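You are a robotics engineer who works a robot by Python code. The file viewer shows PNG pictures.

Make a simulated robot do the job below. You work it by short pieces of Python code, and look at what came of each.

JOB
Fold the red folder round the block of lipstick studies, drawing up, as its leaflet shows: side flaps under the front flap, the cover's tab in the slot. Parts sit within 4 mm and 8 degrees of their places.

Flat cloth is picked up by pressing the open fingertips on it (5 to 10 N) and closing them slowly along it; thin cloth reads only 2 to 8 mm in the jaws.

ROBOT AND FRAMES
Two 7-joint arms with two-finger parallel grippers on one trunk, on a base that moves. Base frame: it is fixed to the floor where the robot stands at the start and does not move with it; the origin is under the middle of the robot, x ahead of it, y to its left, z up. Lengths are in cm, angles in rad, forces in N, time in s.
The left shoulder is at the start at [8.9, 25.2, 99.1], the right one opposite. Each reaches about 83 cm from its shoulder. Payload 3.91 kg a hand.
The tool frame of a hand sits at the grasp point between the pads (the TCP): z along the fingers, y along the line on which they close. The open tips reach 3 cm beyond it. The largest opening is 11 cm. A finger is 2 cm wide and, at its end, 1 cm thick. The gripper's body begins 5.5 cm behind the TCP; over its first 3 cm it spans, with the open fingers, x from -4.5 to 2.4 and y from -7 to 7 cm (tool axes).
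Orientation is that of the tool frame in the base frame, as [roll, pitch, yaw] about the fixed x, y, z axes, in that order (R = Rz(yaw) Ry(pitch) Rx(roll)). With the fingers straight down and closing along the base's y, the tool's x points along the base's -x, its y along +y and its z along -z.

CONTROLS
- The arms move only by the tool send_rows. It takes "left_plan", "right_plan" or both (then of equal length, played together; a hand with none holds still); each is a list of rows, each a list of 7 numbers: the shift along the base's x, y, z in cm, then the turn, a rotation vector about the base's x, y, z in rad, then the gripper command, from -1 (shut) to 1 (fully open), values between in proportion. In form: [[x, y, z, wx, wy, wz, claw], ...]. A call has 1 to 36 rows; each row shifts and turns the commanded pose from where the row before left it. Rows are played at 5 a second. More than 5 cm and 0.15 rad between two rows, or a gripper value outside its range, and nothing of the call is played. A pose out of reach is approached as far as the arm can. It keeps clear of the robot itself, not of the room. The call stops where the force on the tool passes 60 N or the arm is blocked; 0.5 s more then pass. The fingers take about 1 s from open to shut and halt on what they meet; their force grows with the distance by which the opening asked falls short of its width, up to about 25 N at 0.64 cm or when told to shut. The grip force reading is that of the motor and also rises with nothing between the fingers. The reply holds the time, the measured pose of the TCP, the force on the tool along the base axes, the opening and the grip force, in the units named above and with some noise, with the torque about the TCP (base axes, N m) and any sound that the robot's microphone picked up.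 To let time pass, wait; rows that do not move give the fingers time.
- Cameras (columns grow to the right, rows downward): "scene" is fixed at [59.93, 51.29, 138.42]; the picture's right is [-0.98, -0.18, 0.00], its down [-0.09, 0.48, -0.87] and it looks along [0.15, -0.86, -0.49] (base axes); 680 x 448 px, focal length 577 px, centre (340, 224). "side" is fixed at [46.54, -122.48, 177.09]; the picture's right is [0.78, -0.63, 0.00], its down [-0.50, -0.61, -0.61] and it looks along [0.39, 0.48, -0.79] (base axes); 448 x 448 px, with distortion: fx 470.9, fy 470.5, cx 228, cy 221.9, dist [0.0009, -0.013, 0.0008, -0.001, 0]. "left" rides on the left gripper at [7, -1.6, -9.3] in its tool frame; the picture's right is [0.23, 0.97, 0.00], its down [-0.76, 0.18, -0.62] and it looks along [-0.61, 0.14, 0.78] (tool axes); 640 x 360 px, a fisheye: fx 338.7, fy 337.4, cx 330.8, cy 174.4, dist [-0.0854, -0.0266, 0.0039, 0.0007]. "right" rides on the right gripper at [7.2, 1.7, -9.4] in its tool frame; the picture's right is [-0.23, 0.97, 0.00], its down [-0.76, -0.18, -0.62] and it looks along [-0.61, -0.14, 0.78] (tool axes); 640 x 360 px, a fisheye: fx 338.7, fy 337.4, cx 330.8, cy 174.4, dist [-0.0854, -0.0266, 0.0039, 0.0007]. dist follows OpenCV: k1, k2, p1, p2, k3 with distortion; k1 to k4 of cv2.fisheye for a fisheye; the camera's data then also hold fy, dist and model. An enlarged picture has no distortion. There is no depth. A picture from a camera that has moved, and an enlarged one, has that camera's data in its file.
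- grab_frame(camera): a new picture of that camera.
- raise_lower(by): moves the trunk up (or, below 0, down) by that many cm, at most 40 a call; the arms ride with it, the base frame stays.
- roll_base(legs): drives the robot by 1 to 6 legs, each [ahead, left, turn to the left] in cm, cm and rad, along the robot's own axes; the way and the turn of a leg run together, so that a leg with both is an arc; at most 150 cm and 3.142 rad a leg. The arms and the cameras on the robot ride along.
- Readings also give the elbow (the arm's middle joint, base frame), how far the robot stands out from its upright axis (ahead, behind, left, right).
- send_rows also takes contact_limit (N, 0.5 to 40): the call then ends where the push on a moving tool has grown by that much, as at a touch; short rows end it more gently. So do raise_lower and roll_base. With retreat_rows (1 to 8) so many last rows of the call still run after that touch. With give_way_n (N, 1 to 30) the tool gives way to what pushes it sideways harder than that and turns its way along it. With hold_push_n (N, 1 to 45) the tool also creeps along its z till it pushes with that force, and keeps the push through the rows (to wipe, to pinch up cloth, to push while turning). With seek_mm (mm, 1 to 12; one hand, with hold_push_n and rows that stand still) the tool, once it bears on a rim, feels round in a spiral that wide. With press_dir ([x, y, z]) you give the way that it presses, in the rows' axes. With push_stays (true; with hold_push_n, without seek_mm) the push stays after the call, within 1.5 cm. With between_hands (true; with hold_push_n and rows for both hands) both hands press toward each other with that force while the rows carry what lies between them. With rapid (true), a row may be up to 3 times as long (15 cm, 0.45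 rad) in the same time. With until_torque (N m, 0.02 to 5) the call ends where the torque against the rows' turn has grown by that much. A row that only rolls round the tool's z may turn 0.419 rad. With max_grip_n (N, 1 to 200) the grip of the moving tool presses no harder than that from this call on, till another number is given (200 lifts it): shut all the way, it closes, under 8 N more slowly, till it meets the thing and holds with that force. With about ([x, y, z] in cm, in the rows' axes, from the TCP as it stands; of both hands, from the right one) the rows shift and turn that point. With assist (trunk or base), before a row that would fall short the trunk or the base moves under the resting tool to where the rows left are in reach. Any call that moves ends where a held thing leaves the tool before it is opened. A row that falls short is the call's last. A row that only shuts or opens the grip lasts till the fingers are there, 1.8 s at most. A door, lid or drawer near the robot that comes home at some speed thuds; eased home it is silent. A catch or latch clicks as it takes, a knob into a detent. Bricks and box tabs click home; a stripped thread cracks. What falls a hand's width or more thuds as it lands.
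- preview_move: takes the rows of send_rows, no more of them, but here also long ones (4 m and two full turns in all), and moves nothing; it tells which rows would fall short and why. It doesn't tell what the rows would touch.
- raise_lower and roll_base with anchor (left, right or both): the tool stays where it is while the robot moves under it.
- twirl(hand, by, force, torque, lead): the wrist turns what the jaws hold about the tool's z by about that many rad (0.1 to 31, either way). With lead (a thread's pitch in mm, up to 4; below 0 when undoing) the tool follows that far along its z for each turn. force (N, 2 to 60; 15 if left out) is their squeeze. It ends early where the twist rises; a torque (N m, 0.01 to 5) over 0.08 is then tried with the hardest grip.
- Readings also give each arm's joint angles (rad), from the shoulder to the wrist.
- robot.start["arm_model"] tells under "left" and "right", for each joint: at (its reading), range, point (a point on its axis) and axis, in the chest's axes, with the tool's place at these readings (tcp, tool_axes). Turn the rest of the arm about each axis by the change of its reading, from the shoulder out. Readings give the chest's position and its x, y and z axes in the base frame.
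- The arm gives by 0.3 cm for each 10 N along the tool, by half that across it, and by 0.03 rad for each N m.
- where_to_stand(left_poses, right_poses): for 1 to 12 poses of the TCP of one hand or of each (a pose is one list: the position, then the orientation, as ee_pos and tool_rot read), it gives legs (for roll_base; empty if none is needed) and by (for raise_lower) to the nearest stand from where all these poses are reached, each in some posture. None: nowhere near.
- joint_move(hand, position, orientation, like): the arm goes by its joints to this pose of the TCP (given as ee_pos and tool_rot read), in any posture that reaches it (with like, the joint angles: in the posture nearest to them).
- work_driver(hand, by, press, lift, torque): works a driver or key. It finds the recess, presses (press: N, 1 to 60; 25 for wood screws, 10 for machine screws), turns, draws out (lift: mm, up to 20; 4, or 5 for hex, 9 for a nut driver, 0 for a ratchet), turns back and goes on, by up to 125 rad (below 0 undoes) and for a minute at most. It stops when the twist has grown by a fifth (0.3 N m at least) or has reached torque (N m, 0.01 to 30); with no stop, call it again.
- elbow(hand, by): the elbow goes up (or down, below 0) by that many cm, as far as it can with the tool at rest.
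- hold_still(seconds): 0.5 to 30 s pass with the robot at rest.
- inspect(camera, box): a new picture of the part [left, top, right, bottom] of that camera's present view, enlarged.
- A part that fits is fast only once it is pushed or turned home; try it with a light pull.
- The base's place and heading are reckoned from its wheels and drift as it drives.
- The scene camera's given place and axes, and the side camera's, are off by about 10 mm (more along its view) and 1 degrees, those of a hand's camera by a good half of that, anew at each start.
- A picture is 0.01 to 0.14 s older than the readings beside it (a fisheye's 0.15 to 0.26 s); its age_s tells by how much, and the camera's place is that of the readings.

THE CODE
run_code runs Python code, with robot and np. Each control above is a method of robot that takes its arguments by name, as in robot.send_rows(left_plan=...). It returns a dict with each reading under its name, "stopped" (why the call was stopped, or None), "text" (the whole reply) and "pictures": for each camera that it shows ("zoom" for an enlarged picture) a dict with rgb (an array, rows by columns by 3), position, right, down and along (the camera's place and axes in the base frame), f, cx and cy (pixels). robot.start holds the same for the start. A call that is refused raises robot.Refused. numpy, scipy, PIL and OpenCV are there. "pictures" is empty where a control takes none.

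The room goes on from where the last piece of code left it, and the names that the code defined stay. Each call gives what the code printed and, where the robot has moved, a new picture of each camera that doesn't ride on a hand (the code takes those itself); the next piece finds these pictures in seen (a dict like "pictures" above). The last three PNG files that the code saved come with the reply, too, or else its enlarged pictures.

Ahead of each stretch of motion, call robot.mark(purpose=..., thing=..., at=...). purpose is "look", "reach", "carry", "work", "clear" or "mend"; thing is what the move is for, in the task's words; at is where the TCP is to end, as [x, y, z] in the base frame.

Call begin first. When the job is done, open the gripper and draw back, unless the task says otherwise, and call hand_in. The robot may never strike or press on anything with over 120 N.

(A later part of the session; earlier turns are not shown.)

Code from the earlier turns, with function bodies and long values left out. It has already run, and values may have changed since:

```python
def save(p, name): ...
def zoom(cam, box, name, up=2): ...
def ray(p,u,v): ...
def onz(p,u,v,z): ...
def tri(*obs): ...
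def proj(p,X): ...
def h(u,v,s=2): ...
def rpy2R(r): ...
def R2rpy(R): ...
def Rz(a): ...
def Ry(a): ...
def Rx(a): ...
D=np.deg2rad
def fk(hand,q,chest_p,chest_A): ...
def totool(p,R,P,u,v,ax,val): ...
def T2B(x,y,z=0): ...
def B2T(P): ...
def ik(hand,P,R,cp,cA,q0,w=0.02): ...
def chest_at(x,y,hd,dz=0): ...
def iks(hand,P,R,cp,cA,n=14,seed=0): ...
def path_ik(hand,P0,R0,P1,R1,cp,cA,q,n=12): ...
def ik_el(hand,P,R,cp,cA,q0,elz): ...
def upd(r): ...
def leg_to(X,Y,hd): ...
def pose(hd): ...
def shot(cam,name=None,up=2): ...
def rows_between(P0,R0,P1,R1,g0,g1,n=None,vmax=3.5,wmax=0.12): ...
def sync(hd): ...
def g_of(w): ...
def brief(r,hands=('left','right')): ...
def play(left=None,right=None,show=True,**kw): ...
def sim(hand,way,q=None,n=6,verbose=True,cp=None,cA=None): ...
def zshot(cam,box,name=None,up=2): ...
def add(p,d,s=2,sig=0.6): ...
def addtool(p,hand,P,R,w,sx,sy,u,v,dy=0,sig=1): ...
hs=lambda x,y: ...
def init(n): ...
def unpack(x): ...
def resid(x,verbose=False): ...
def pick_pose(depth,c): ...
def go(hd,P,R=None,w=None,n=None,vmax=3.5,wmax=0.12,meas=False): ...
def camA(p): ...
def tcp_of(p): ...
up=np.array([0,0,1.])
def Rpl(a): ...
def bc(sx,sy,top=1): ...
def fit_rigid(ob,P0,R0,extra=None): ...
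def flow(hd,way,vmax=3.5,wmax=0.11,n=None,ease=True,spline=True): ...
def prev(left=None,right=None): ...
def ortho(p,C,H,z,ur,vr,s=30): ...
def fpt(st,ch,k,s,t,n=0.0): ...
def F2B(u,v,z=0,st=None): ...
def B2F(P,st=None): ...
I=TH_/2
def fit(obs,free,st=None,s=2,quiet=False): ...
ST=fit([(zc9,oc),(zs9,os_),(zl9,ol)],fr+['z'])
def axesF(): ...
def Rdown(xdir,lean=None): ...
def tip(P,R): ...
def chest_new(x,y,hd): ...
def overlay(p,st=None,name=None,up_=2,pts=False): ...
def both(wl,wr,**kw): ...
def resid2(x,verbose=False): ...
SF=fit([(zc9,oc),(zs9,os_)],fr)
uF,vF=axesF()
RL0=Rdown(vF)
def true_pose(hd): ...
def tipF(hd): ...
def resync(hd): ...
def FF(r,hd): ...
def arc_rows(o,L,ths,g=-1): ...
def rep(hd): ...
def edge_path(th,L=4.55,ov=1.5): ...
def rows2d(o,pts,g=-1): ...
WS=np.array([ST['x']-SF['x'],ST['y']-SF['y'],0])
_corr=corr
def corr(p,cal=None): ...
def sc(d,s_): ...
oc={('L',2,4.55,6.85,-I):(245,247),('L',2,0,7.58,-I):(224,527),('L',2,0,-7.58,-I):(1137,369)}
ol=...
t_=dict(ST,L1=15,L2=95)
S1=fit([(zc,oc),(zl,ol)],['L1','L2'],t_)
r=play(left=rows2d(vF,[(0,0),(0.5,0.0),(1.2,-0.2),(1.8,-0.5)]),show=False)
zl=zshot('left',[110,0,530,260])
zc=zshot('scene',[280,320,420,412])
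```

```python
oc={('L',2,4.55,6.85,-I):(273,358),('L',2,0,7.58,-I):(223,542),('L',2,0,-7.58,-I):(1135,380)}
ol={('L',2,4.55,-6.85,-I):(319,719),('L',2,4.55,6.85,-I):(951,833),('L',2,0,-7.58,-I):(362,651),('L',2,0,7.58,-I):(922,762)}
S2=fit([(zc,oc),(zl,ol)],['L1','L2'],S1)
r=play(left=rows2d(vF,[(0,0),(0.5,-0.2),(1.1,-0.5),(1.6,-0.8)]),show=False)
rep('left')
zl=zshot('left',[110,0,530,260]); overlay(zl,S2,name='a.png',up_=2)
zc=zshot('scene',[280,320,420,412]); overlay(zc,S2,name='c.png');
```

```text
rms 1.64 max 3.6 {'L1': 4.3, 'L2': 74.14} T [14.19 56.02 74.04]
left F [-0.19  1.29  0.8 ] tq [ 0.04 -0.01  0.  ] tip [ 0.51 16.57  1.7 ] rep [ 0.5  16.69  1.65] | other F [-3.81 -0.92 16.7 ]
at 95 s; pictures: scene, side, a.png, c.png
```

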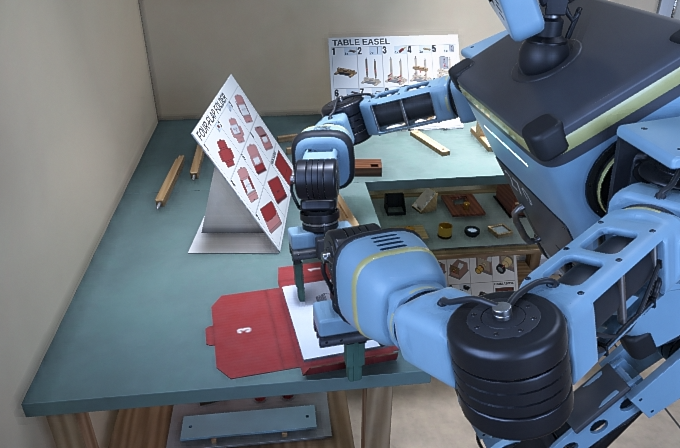

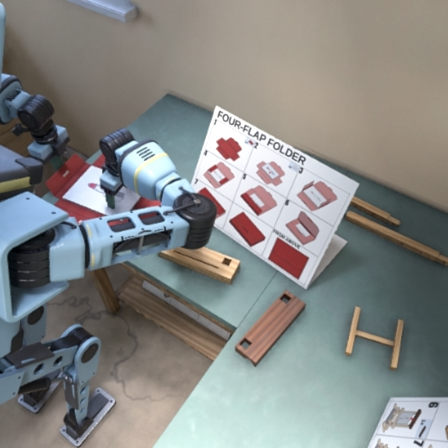

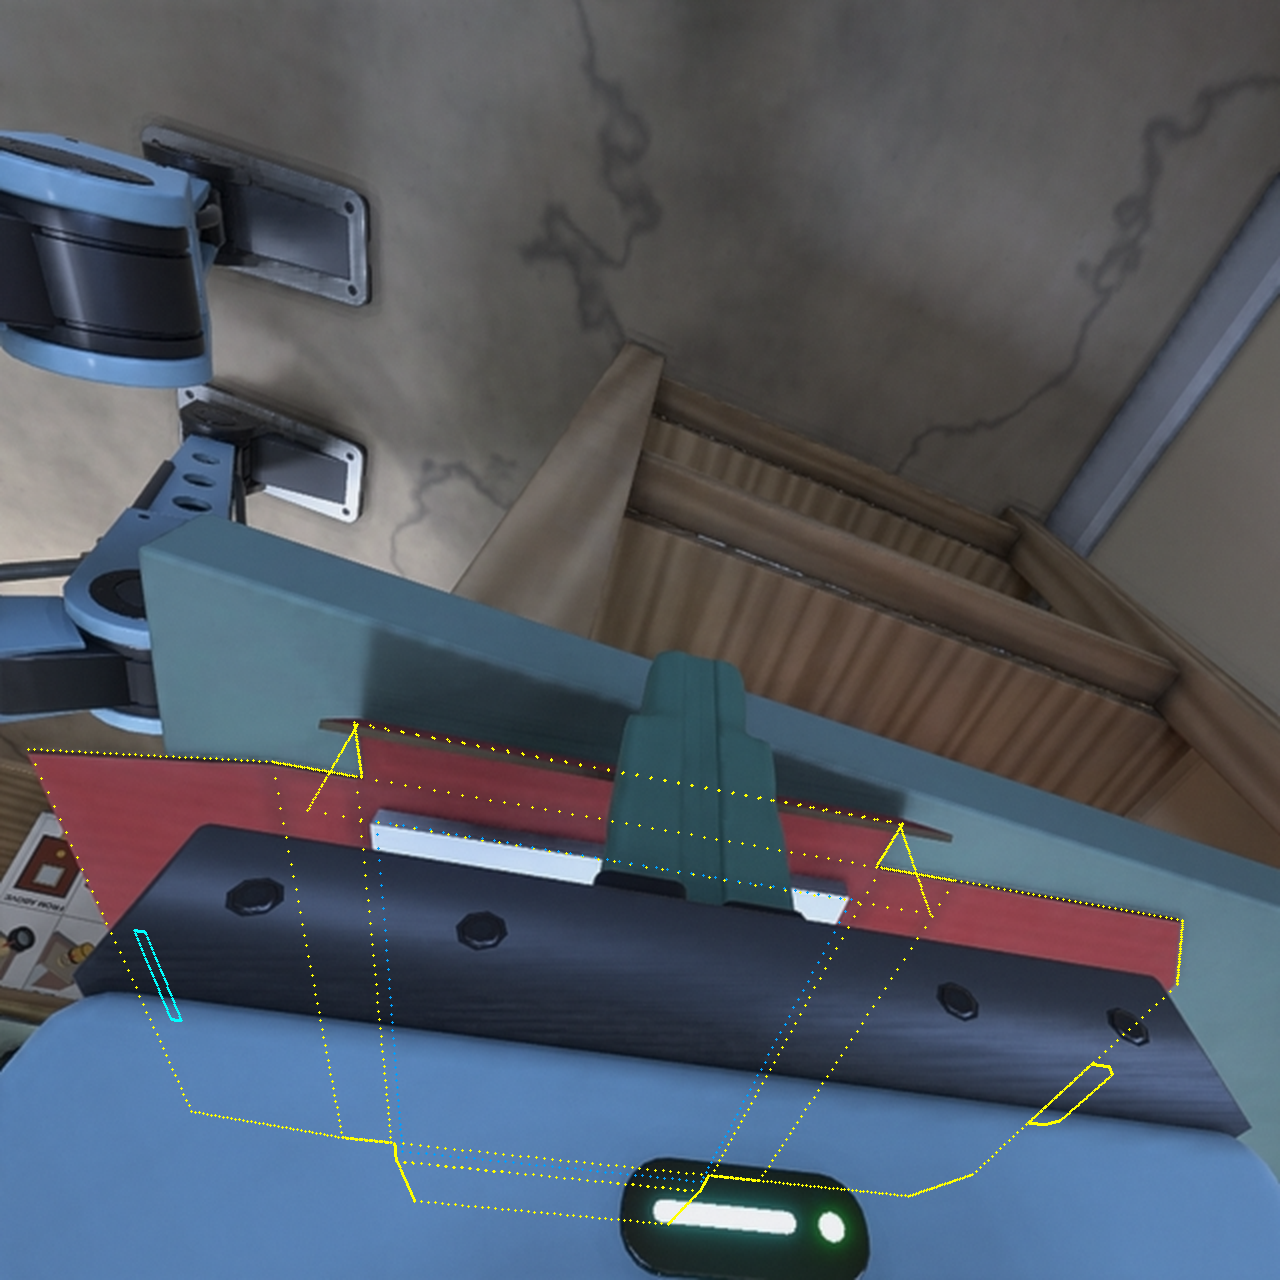

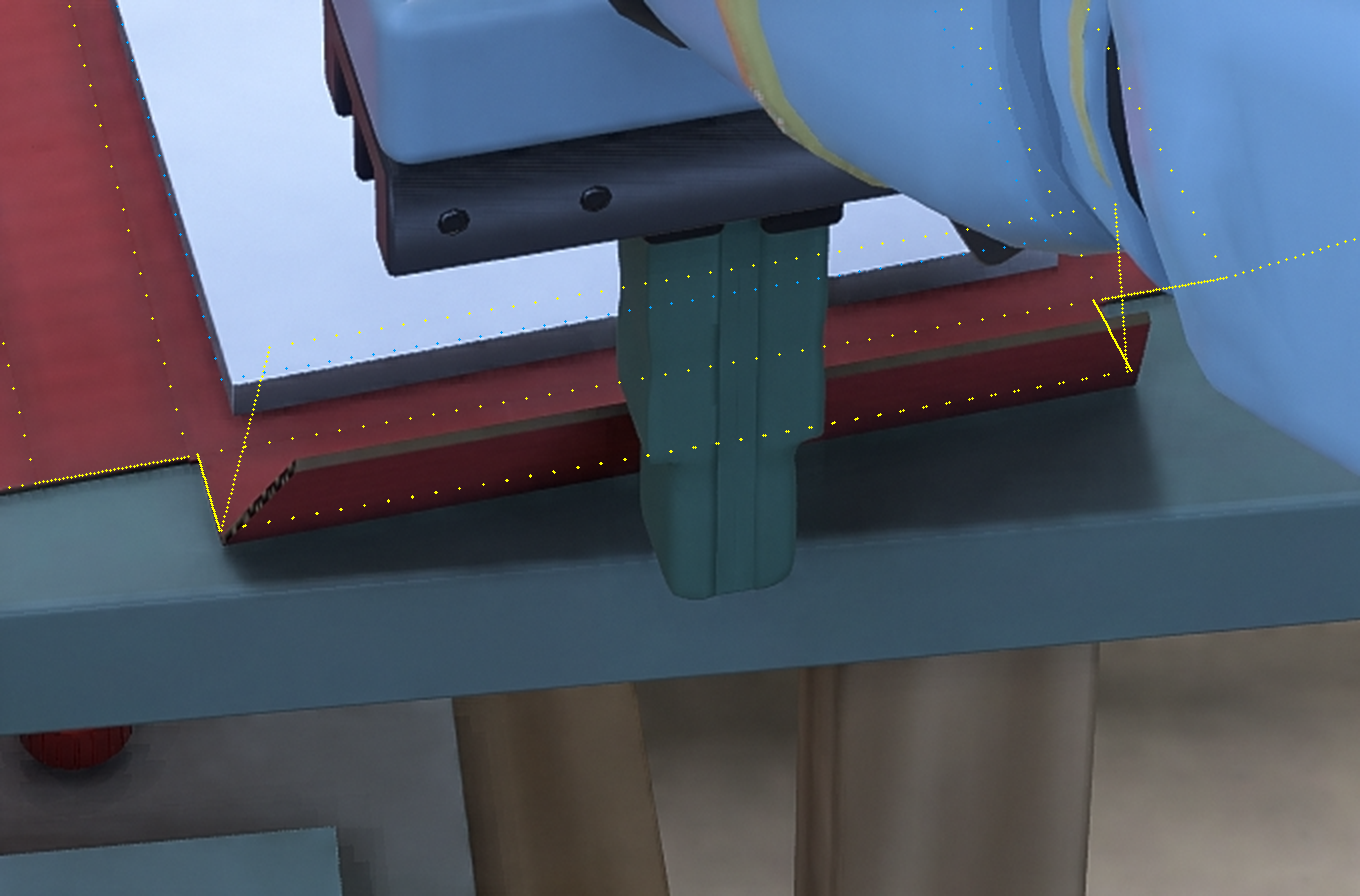

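```python
oc={('L',2,4.55,6.85,-I):(295,473),('L',2,0,7.58,-I):(223,544),('L',2,0,-7.58,-I):(1135,385),('L',2,4.55,-6.85,-I):(1150,323)}
S3=fit([(zc,oc)],['L1','L2'],S2)
r=play(left=rows2d(vF,[(0,0),(0.4,-0.35),(0.8,-0.8),(1.15,-1.3)]),show=False)
rep('left')
zl=zshot('left',[110,0,530,260]); overlay(zl,S3,name='a.png',up_=1.5)
zc=zshot('scene',[280,320,420,412]); overlay(zc,S3,name='c.png');
```

```text
rms 0.96 max 2.7 {'L1': 2.12, 'L2': 52.99} T [14.19 56.02 74.04]
left F [ 0.22  0.01 -0.1 ] tq [0.   0.03 0.02] tip [ 0.44 17.76  0.27] rep [ 0.54 17.68  0.23] | other F [-3.72 -3.15 17.  ]
at 97 s; pictures: scene, side, a.png, c.png
```

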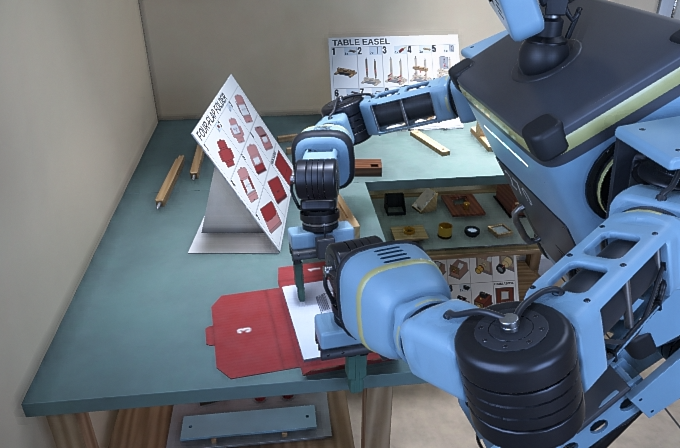

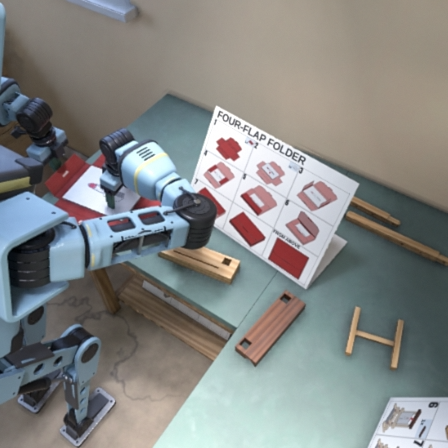

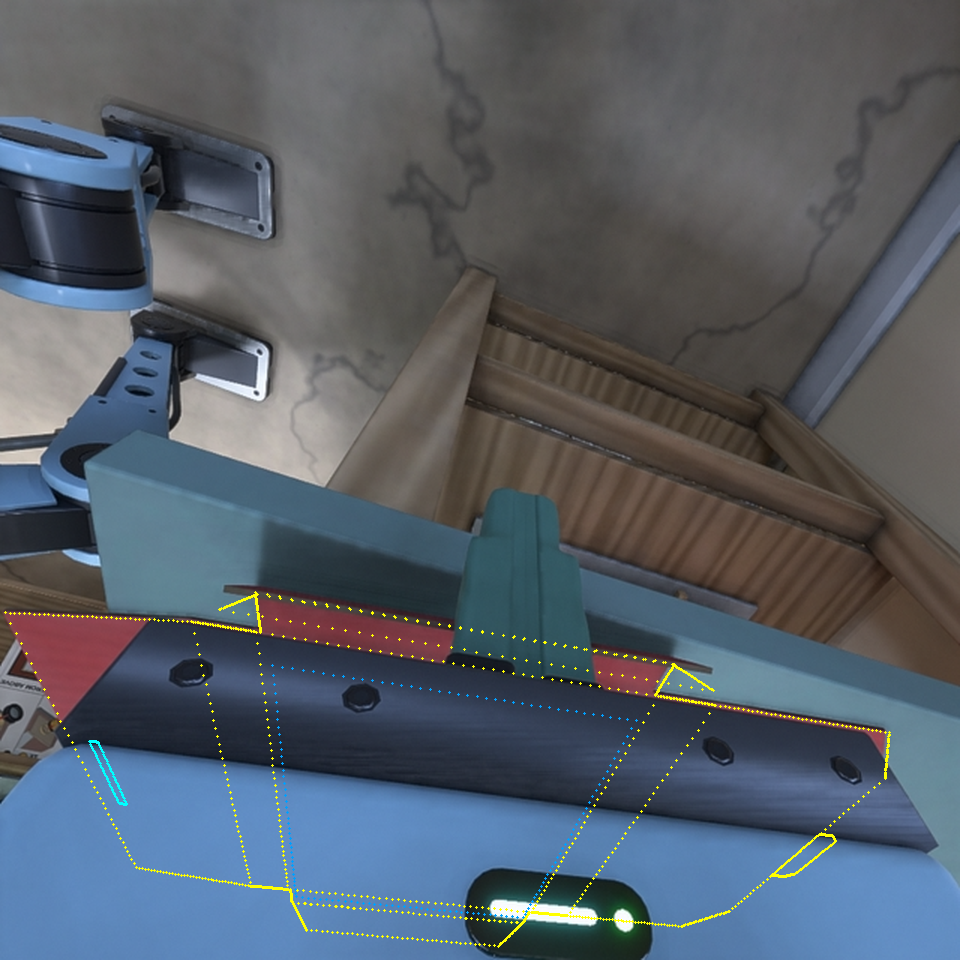

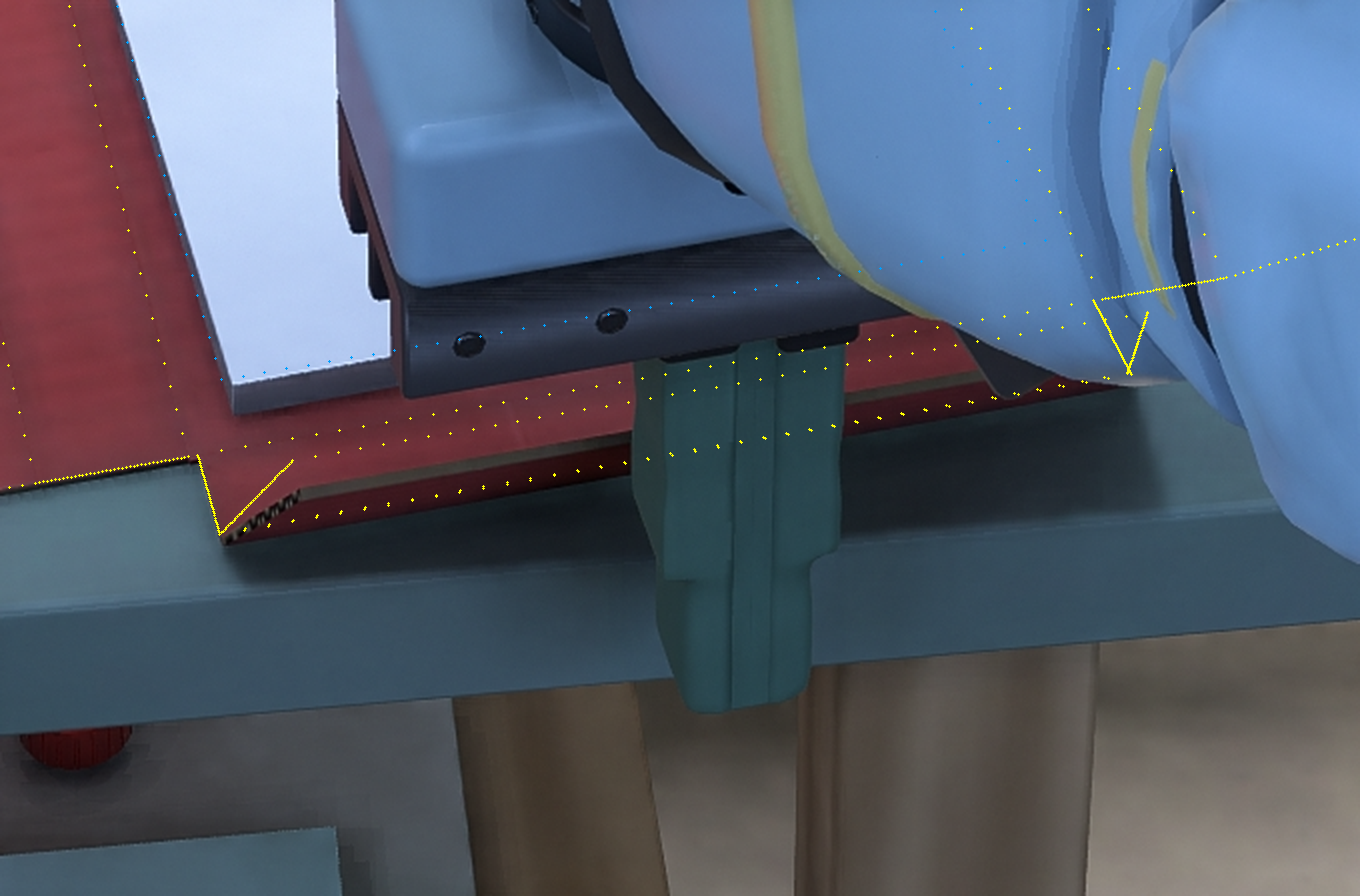

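```python
oc={('L',2,4.55,6.85,-I):(299,502),('L',2,0,7.58,-I):(224,546)}
ol=sc({('L',2,4.55,-6.85,-I):(224,585),('L',2,4.55,6.85,-I):(711,668)},1.5)
S4=fit([(zc,oc),(zl,ol)],['L1','L2'],S3)
zc_a=zshot('scene',[290,350,350,390],'a.png')
r=upd(robot.hold_still(seconds=2))
zc_b2=zshot('scene',[290,350,350,390],'b.png')
print(np.abs(zc_a['rgb'].astype(int)-zc_b2['rgb']).mean())
```

```text
rms 1.37 max 3.8 {'L1': 0.57, 'L2': 49.33} T [14.19 56.02 74.04]
1.0888163077731092
at 99 s; pictures: scene, side, a.png, b.png
```

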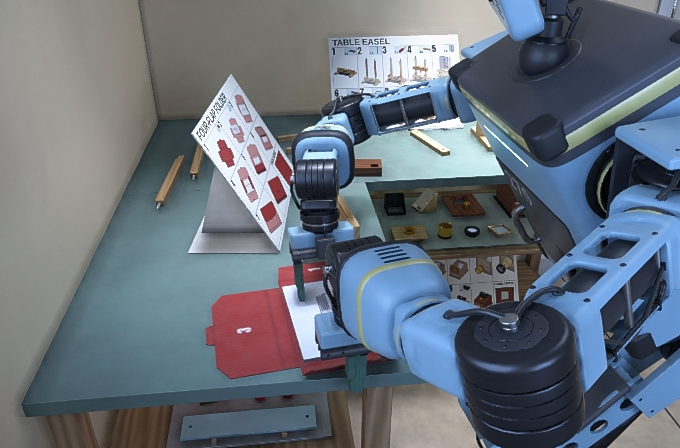

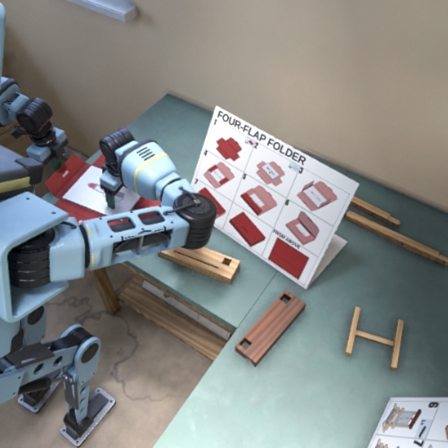

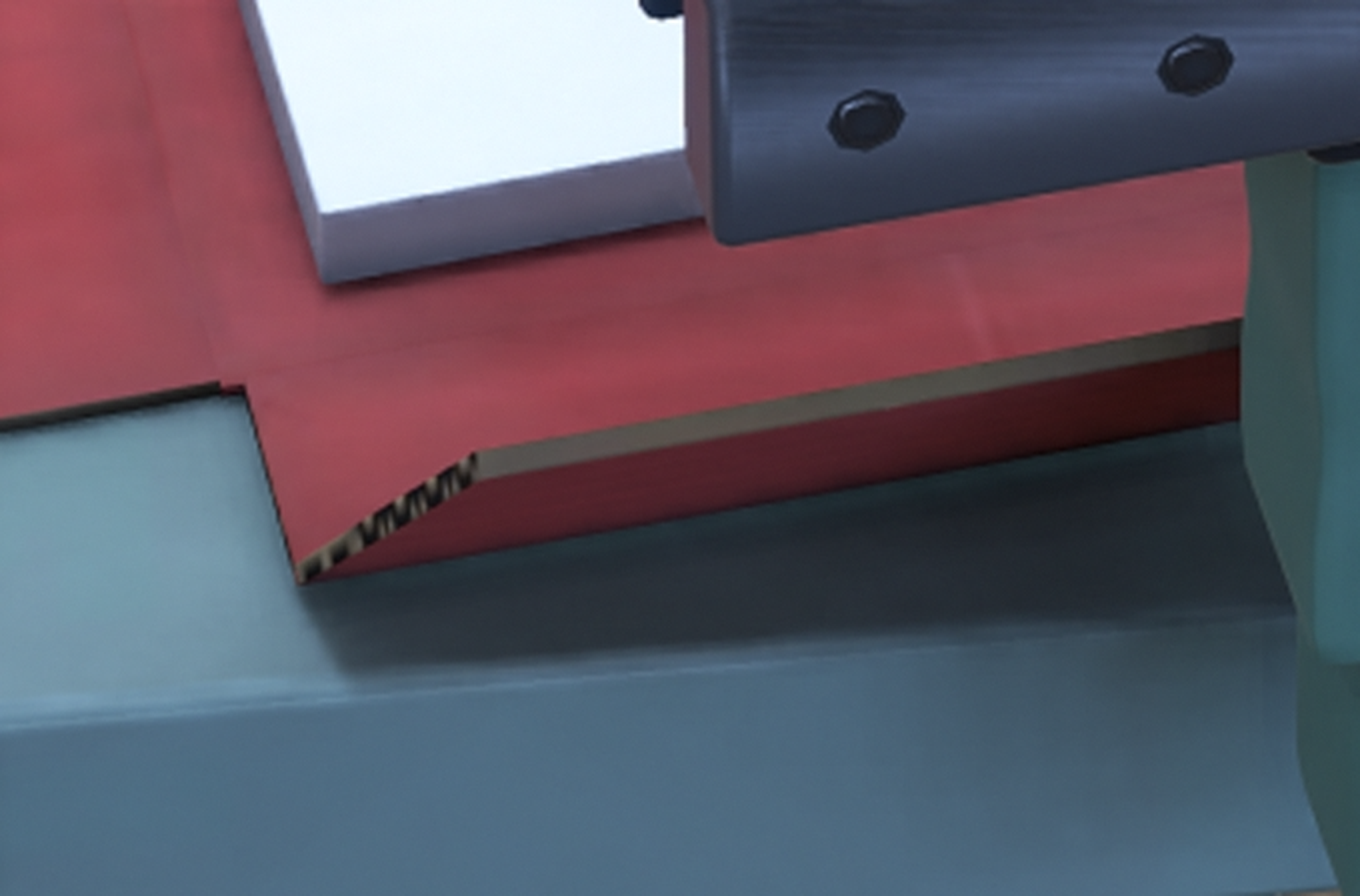

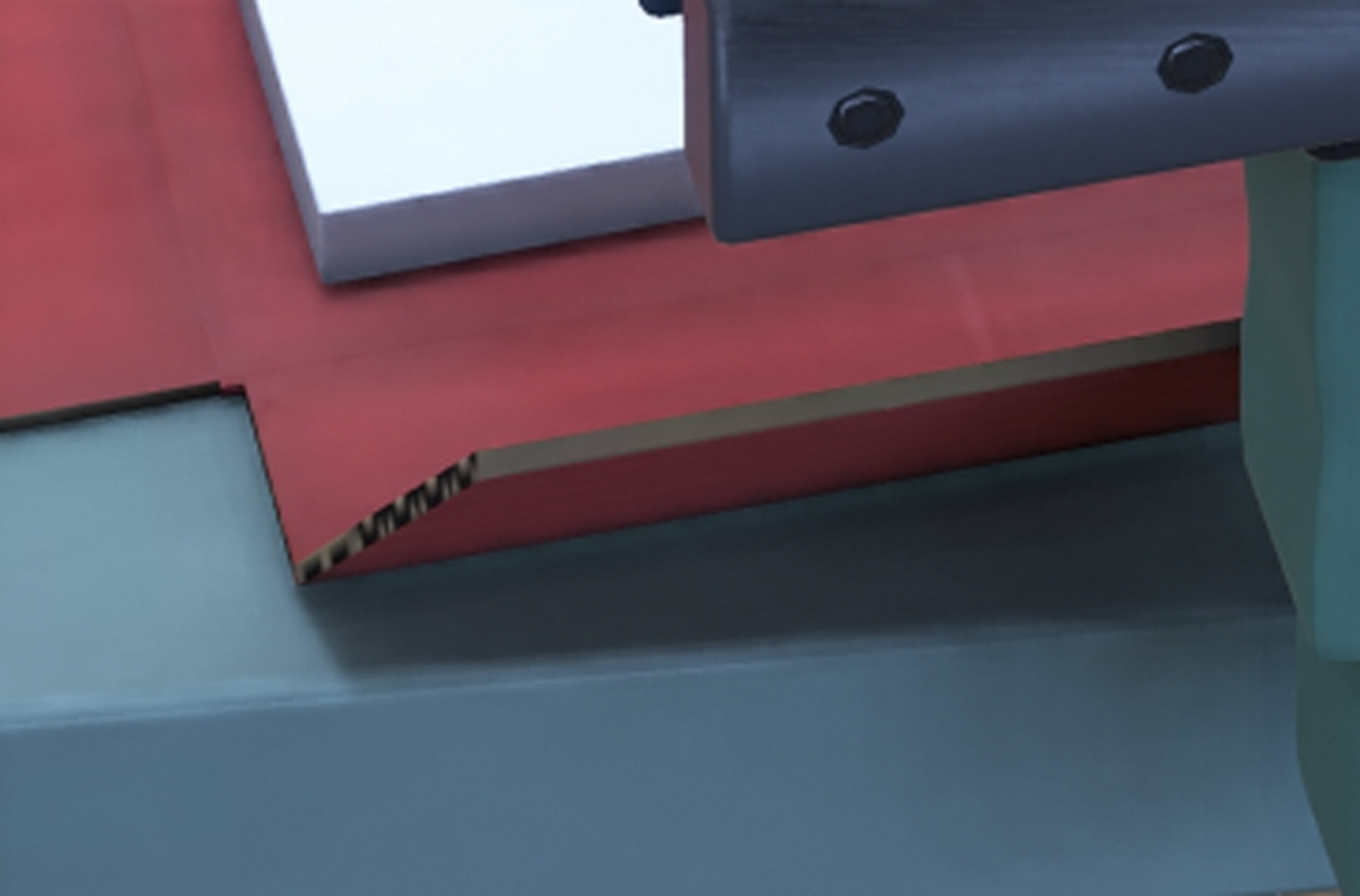

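```python
def cur2d(hd,o,d0):
    """finger's inner bottom edge relative to a hinge at distance d0 along o"""
    a=tipF(hd); b=B2F(pose(hd)[0]+3*pose(hd)[1][:,2]); t=(a+b)/2; oF=Rz(ST['h']).T@o
    return np.array([t@oF-1.0-d0,t[2]])
c=cur2d('left',vF,12.93); print(c)
pts=[c,np.array([3.4,1.2])]+[edge_path(t,ov=1.5) for t in[52,62,72,82,90]]+[edge_path(t,ov=o) for t,o in[(99,1.55),(108,1.62),(117,1.7),(125,1.76),(131,1.8),(135,1.8)]]
r=play(left=rows2d(vF,pts),contact_limit=8,show=False); print(r['stopped'])
for i in range(3):
    r=upd(robot.hold_still(seconds=1.5)); print(FF(r,'left'),Rz(ST['h']).T@np.array(r['left_wrist_torque']))
print(cur2d('left',vF,12.93),pts[-1])
t_=dict(ST,L1=3,L2=132)
zl=zshot('left',[110,0,530,260]); overlay(zl,t_,name='a.png',up_=2)
zc=zshot('scene',[280,320,420,412]); overlay(zc,t_,name='c.png');
```

```text
[3.78 0.26]
None
[0.34 0.51 0.4 ] [ 0.07 -0.02  0.01]
[-0.18  0.08  1.1 ] [-0.    0.04  0.  ]
[0.71 1.33 1.8 ] [0.01 0.01 0.01]
[-1.91  2.07] [-1.88  2.01]
at 107 s; pictures: scene, side, a.png, c.png
```

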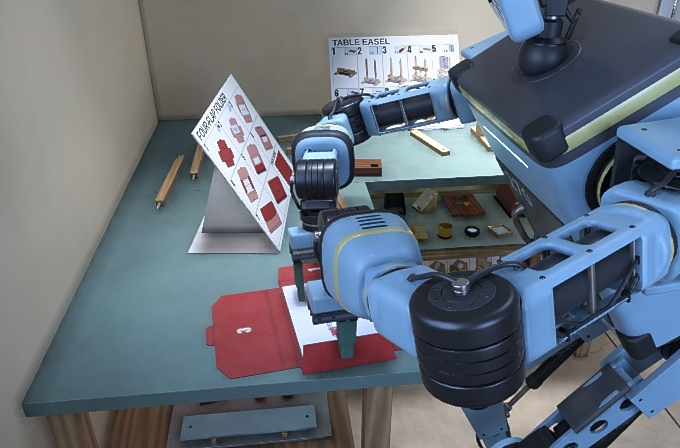

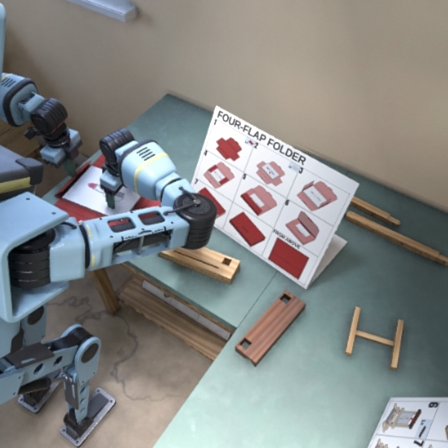

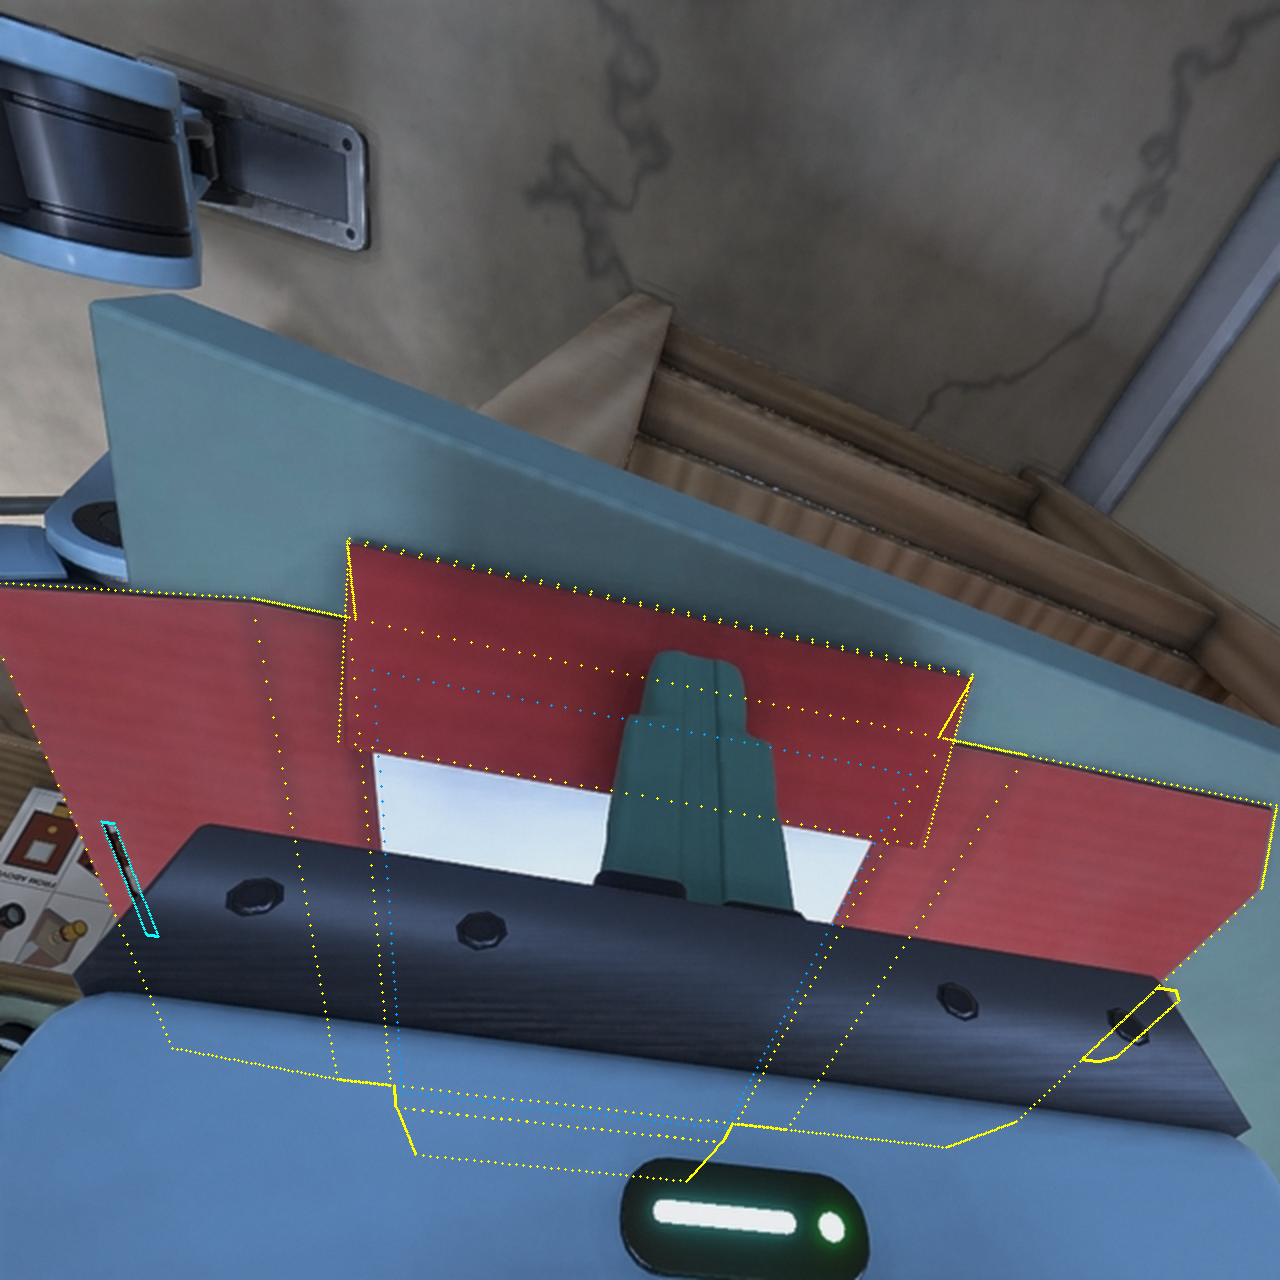

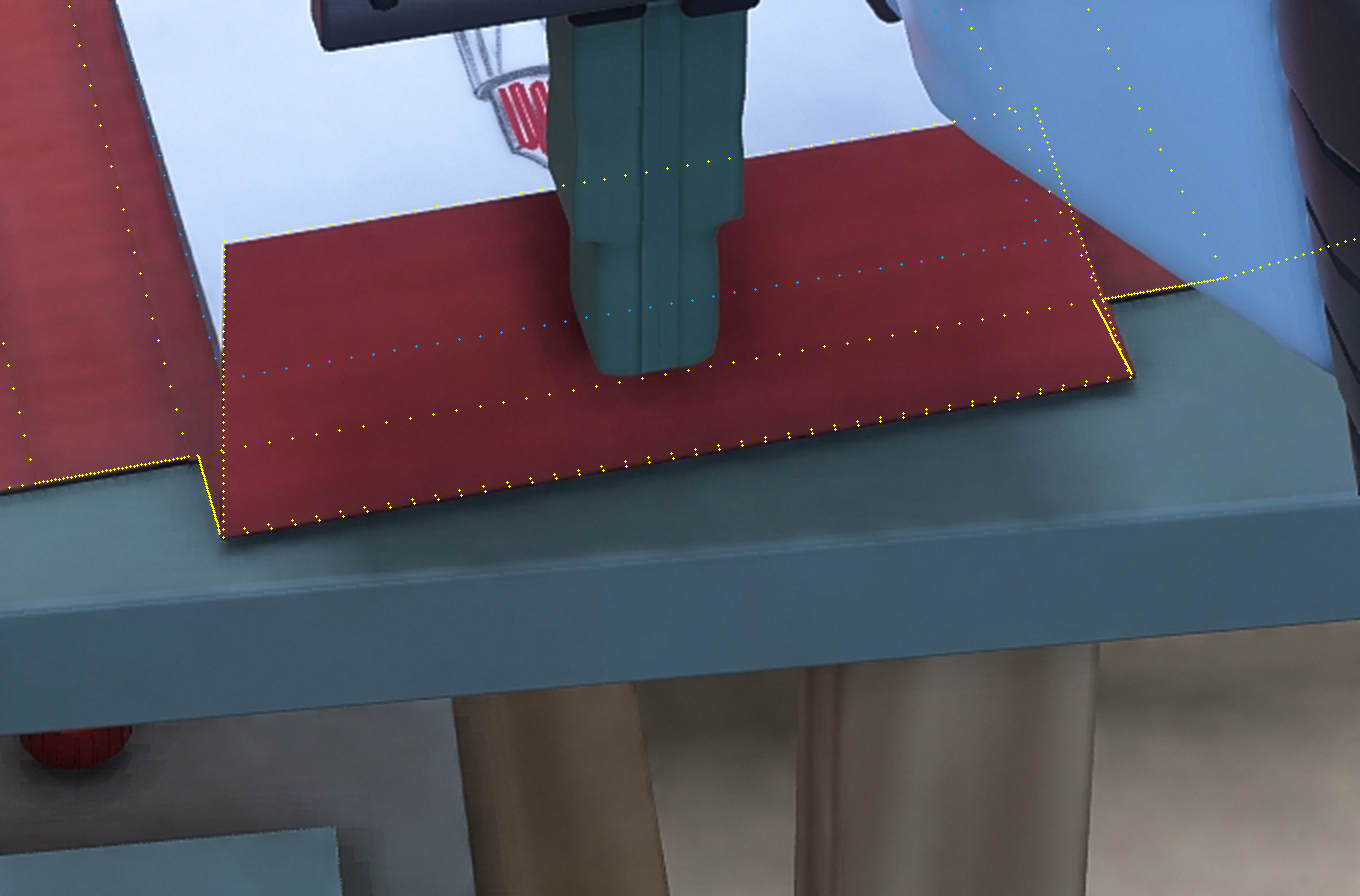

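```python
pts=[pts[-1]]+[edge_path(t,ov=o) for t,o in[(122,1.7),(105,1.6),(90,1.6),(76,1.8),(66,2.0)]]
r=play(left=rows2d(vF,pts),show=False); print(r['stopped'])
rep('left'); print(cur2d('left',vF,12.93))
t_=dict(ST,L1=0,L2=80)
zl=zshot('left',[110,0,530,260]); overlay(zl,t_,name='a.png',up_=2)
zc=zshot('scene',[280,320,420,412]); overlay(zc,t_,name='c.png');
```

```text
None
left F [-0.06 -0.63  0.2 ] tq [ 0.    0.   -0.03] tip [ 0.42 15.92  2.15] rep [ 0.56 15.91  2.11] | other F [-3.92 -1.64 16.6 ]
[1.98 2.13]
at 109 s; pictures: scene, side, a.png, c.png
```

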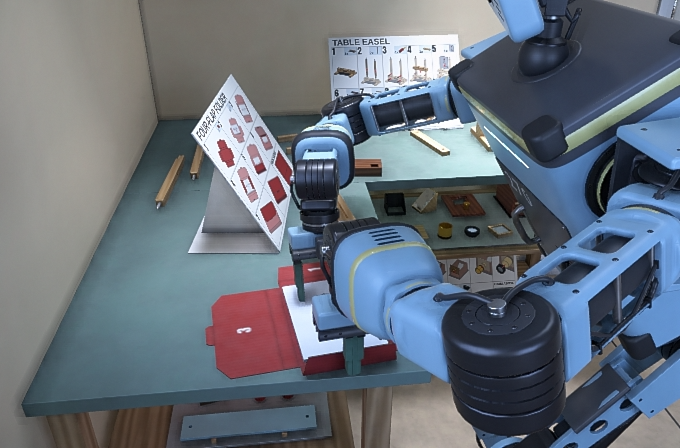

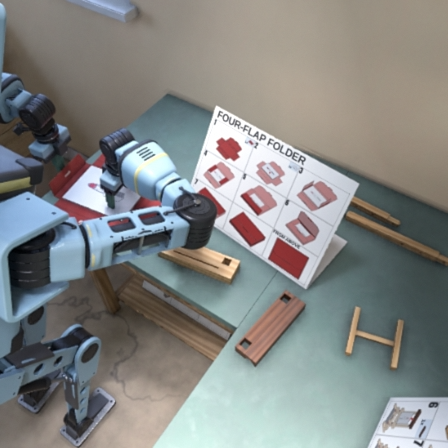

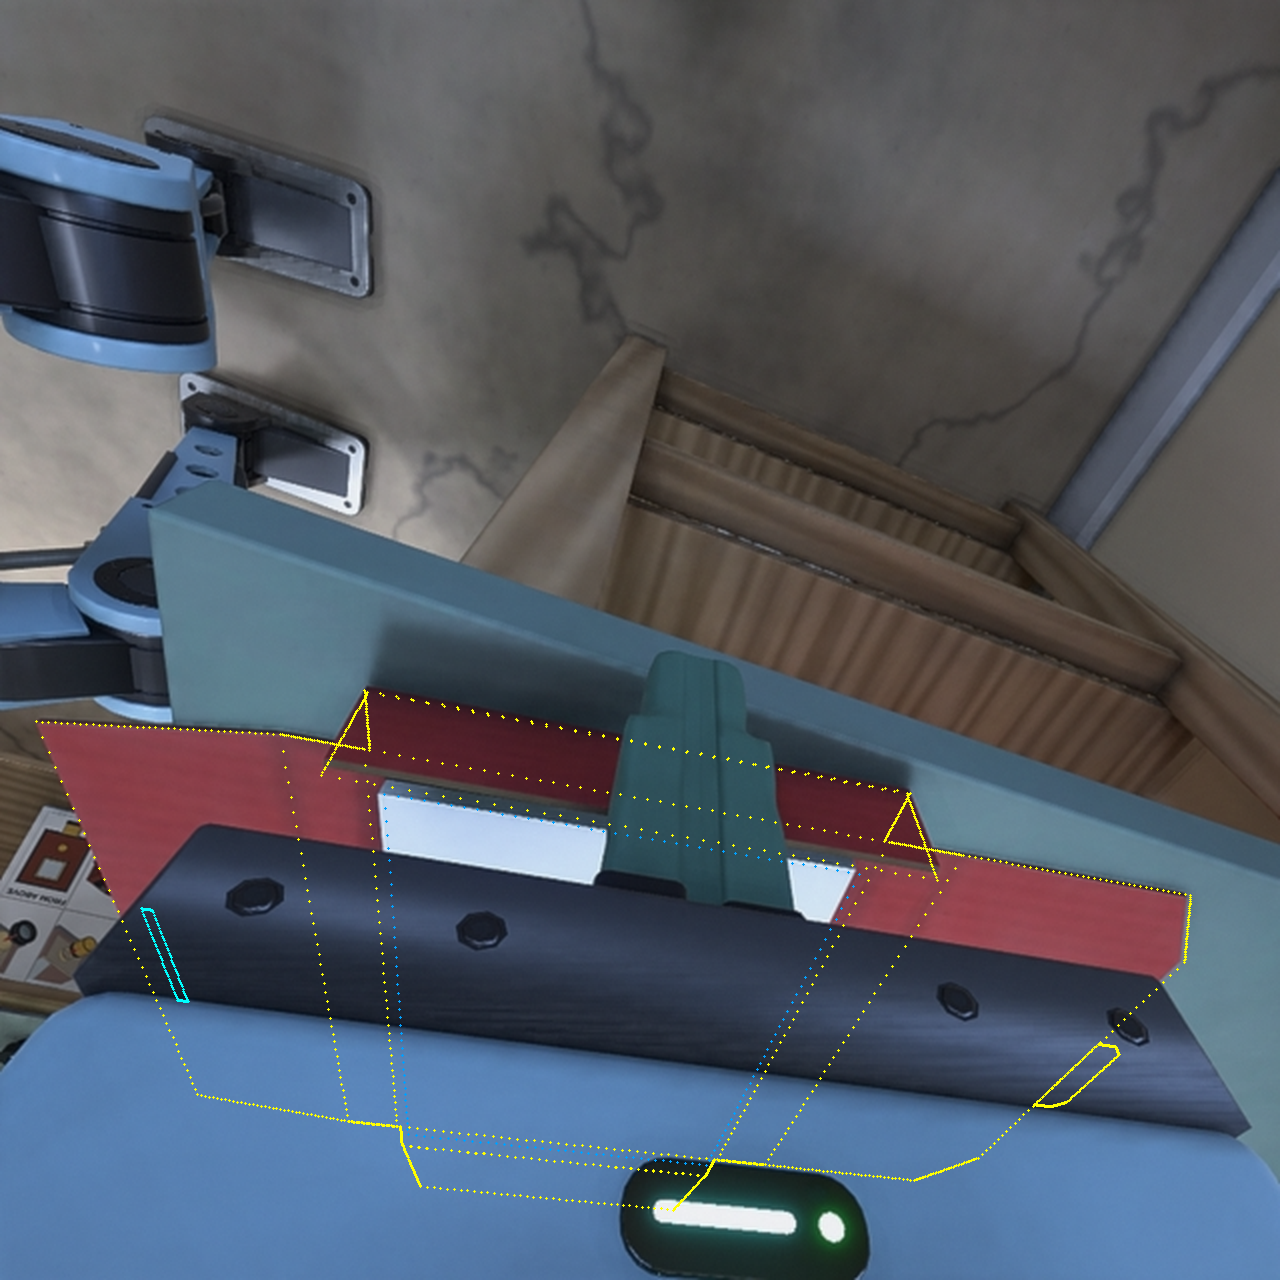

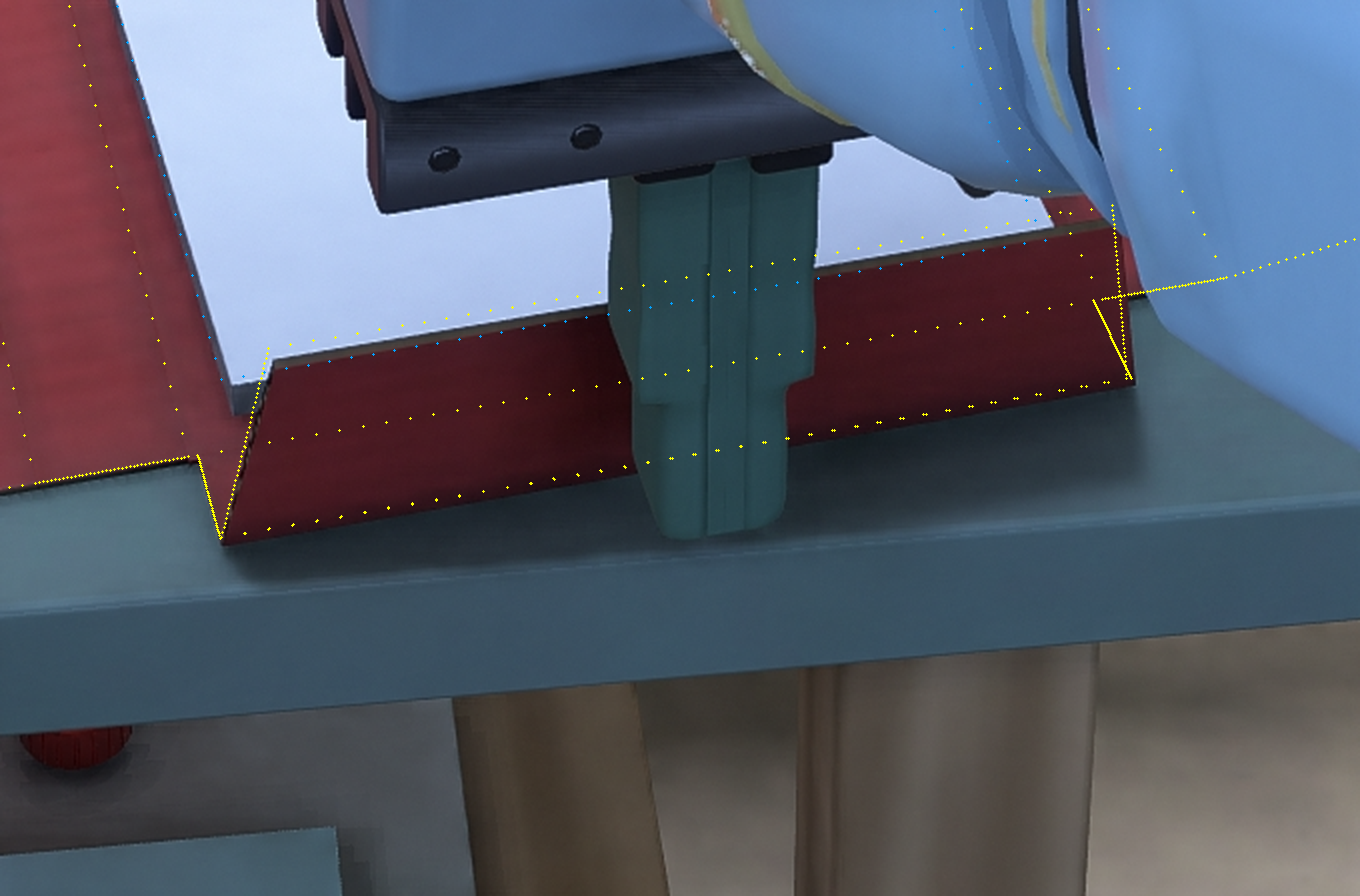

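```python
def matpt(t1,t2,s_,L1=1.93):
    a=D(t1); b=D(t1+t2)
    return np.array([L1*np.cos(a)+s_*np.cos(b)+I*np.sin(b),L1*np.sin(a)+s_*np.sin(b)-I*np.cos(b)])
def wallpt(t1,L1=1.93,ov=0.55):
    a=D(t1)
    if t1<=90: return np.array([L1*np.cos(a)+0.11,L1*np.sin(a)-ov])
    return np.array([(L1-ov)*np.cos(a)+0.11*np.sin(a),(L1-ov)*np.sin(a)-I*np.cos(a)])
c=cur2d('left',vF,11.0)
pts=[c,np.array([3.2,1.6]),np.array([2.5,1.2])]+[matpt(a,b,1.0) for a,b in[(6,84),(18,89),(32,93),(46,96),(60,98),(74,98),(85,97)]]
r=play(left=rows2d(vF,pts),contact_limit=8,show=False); print(r['stopped'])
rep('left'); print(cur2d('left',vF,11),pts[-1])
t_=dict(ST,L1=85,L2=97)
zl=zshot('left',[110,0,530,260]); overlay(zl,t_,name='a.png',up_=2)
zc=zshot('scene',[280,320,420,412]); overlay(zc,t_,name='c.png');
```

```text
stopped in row 4 (left hand): the force on the tool changed by as much as was asked; the commanded pose now lies on the row's line, as far along as the tool got
left F [-0.09  0.04 -0.1 ] tq [-0.03 -0.02  0.  ] tip [ 0.65 14.16  1.56] rep [ 0.71 14.09  1.66] | other F [-3.2  -1.52 19.4 ]
[2.13 1.61] [-0.83  1.98]
at 111 s; pictures: scene, side, a.png, c.png
```

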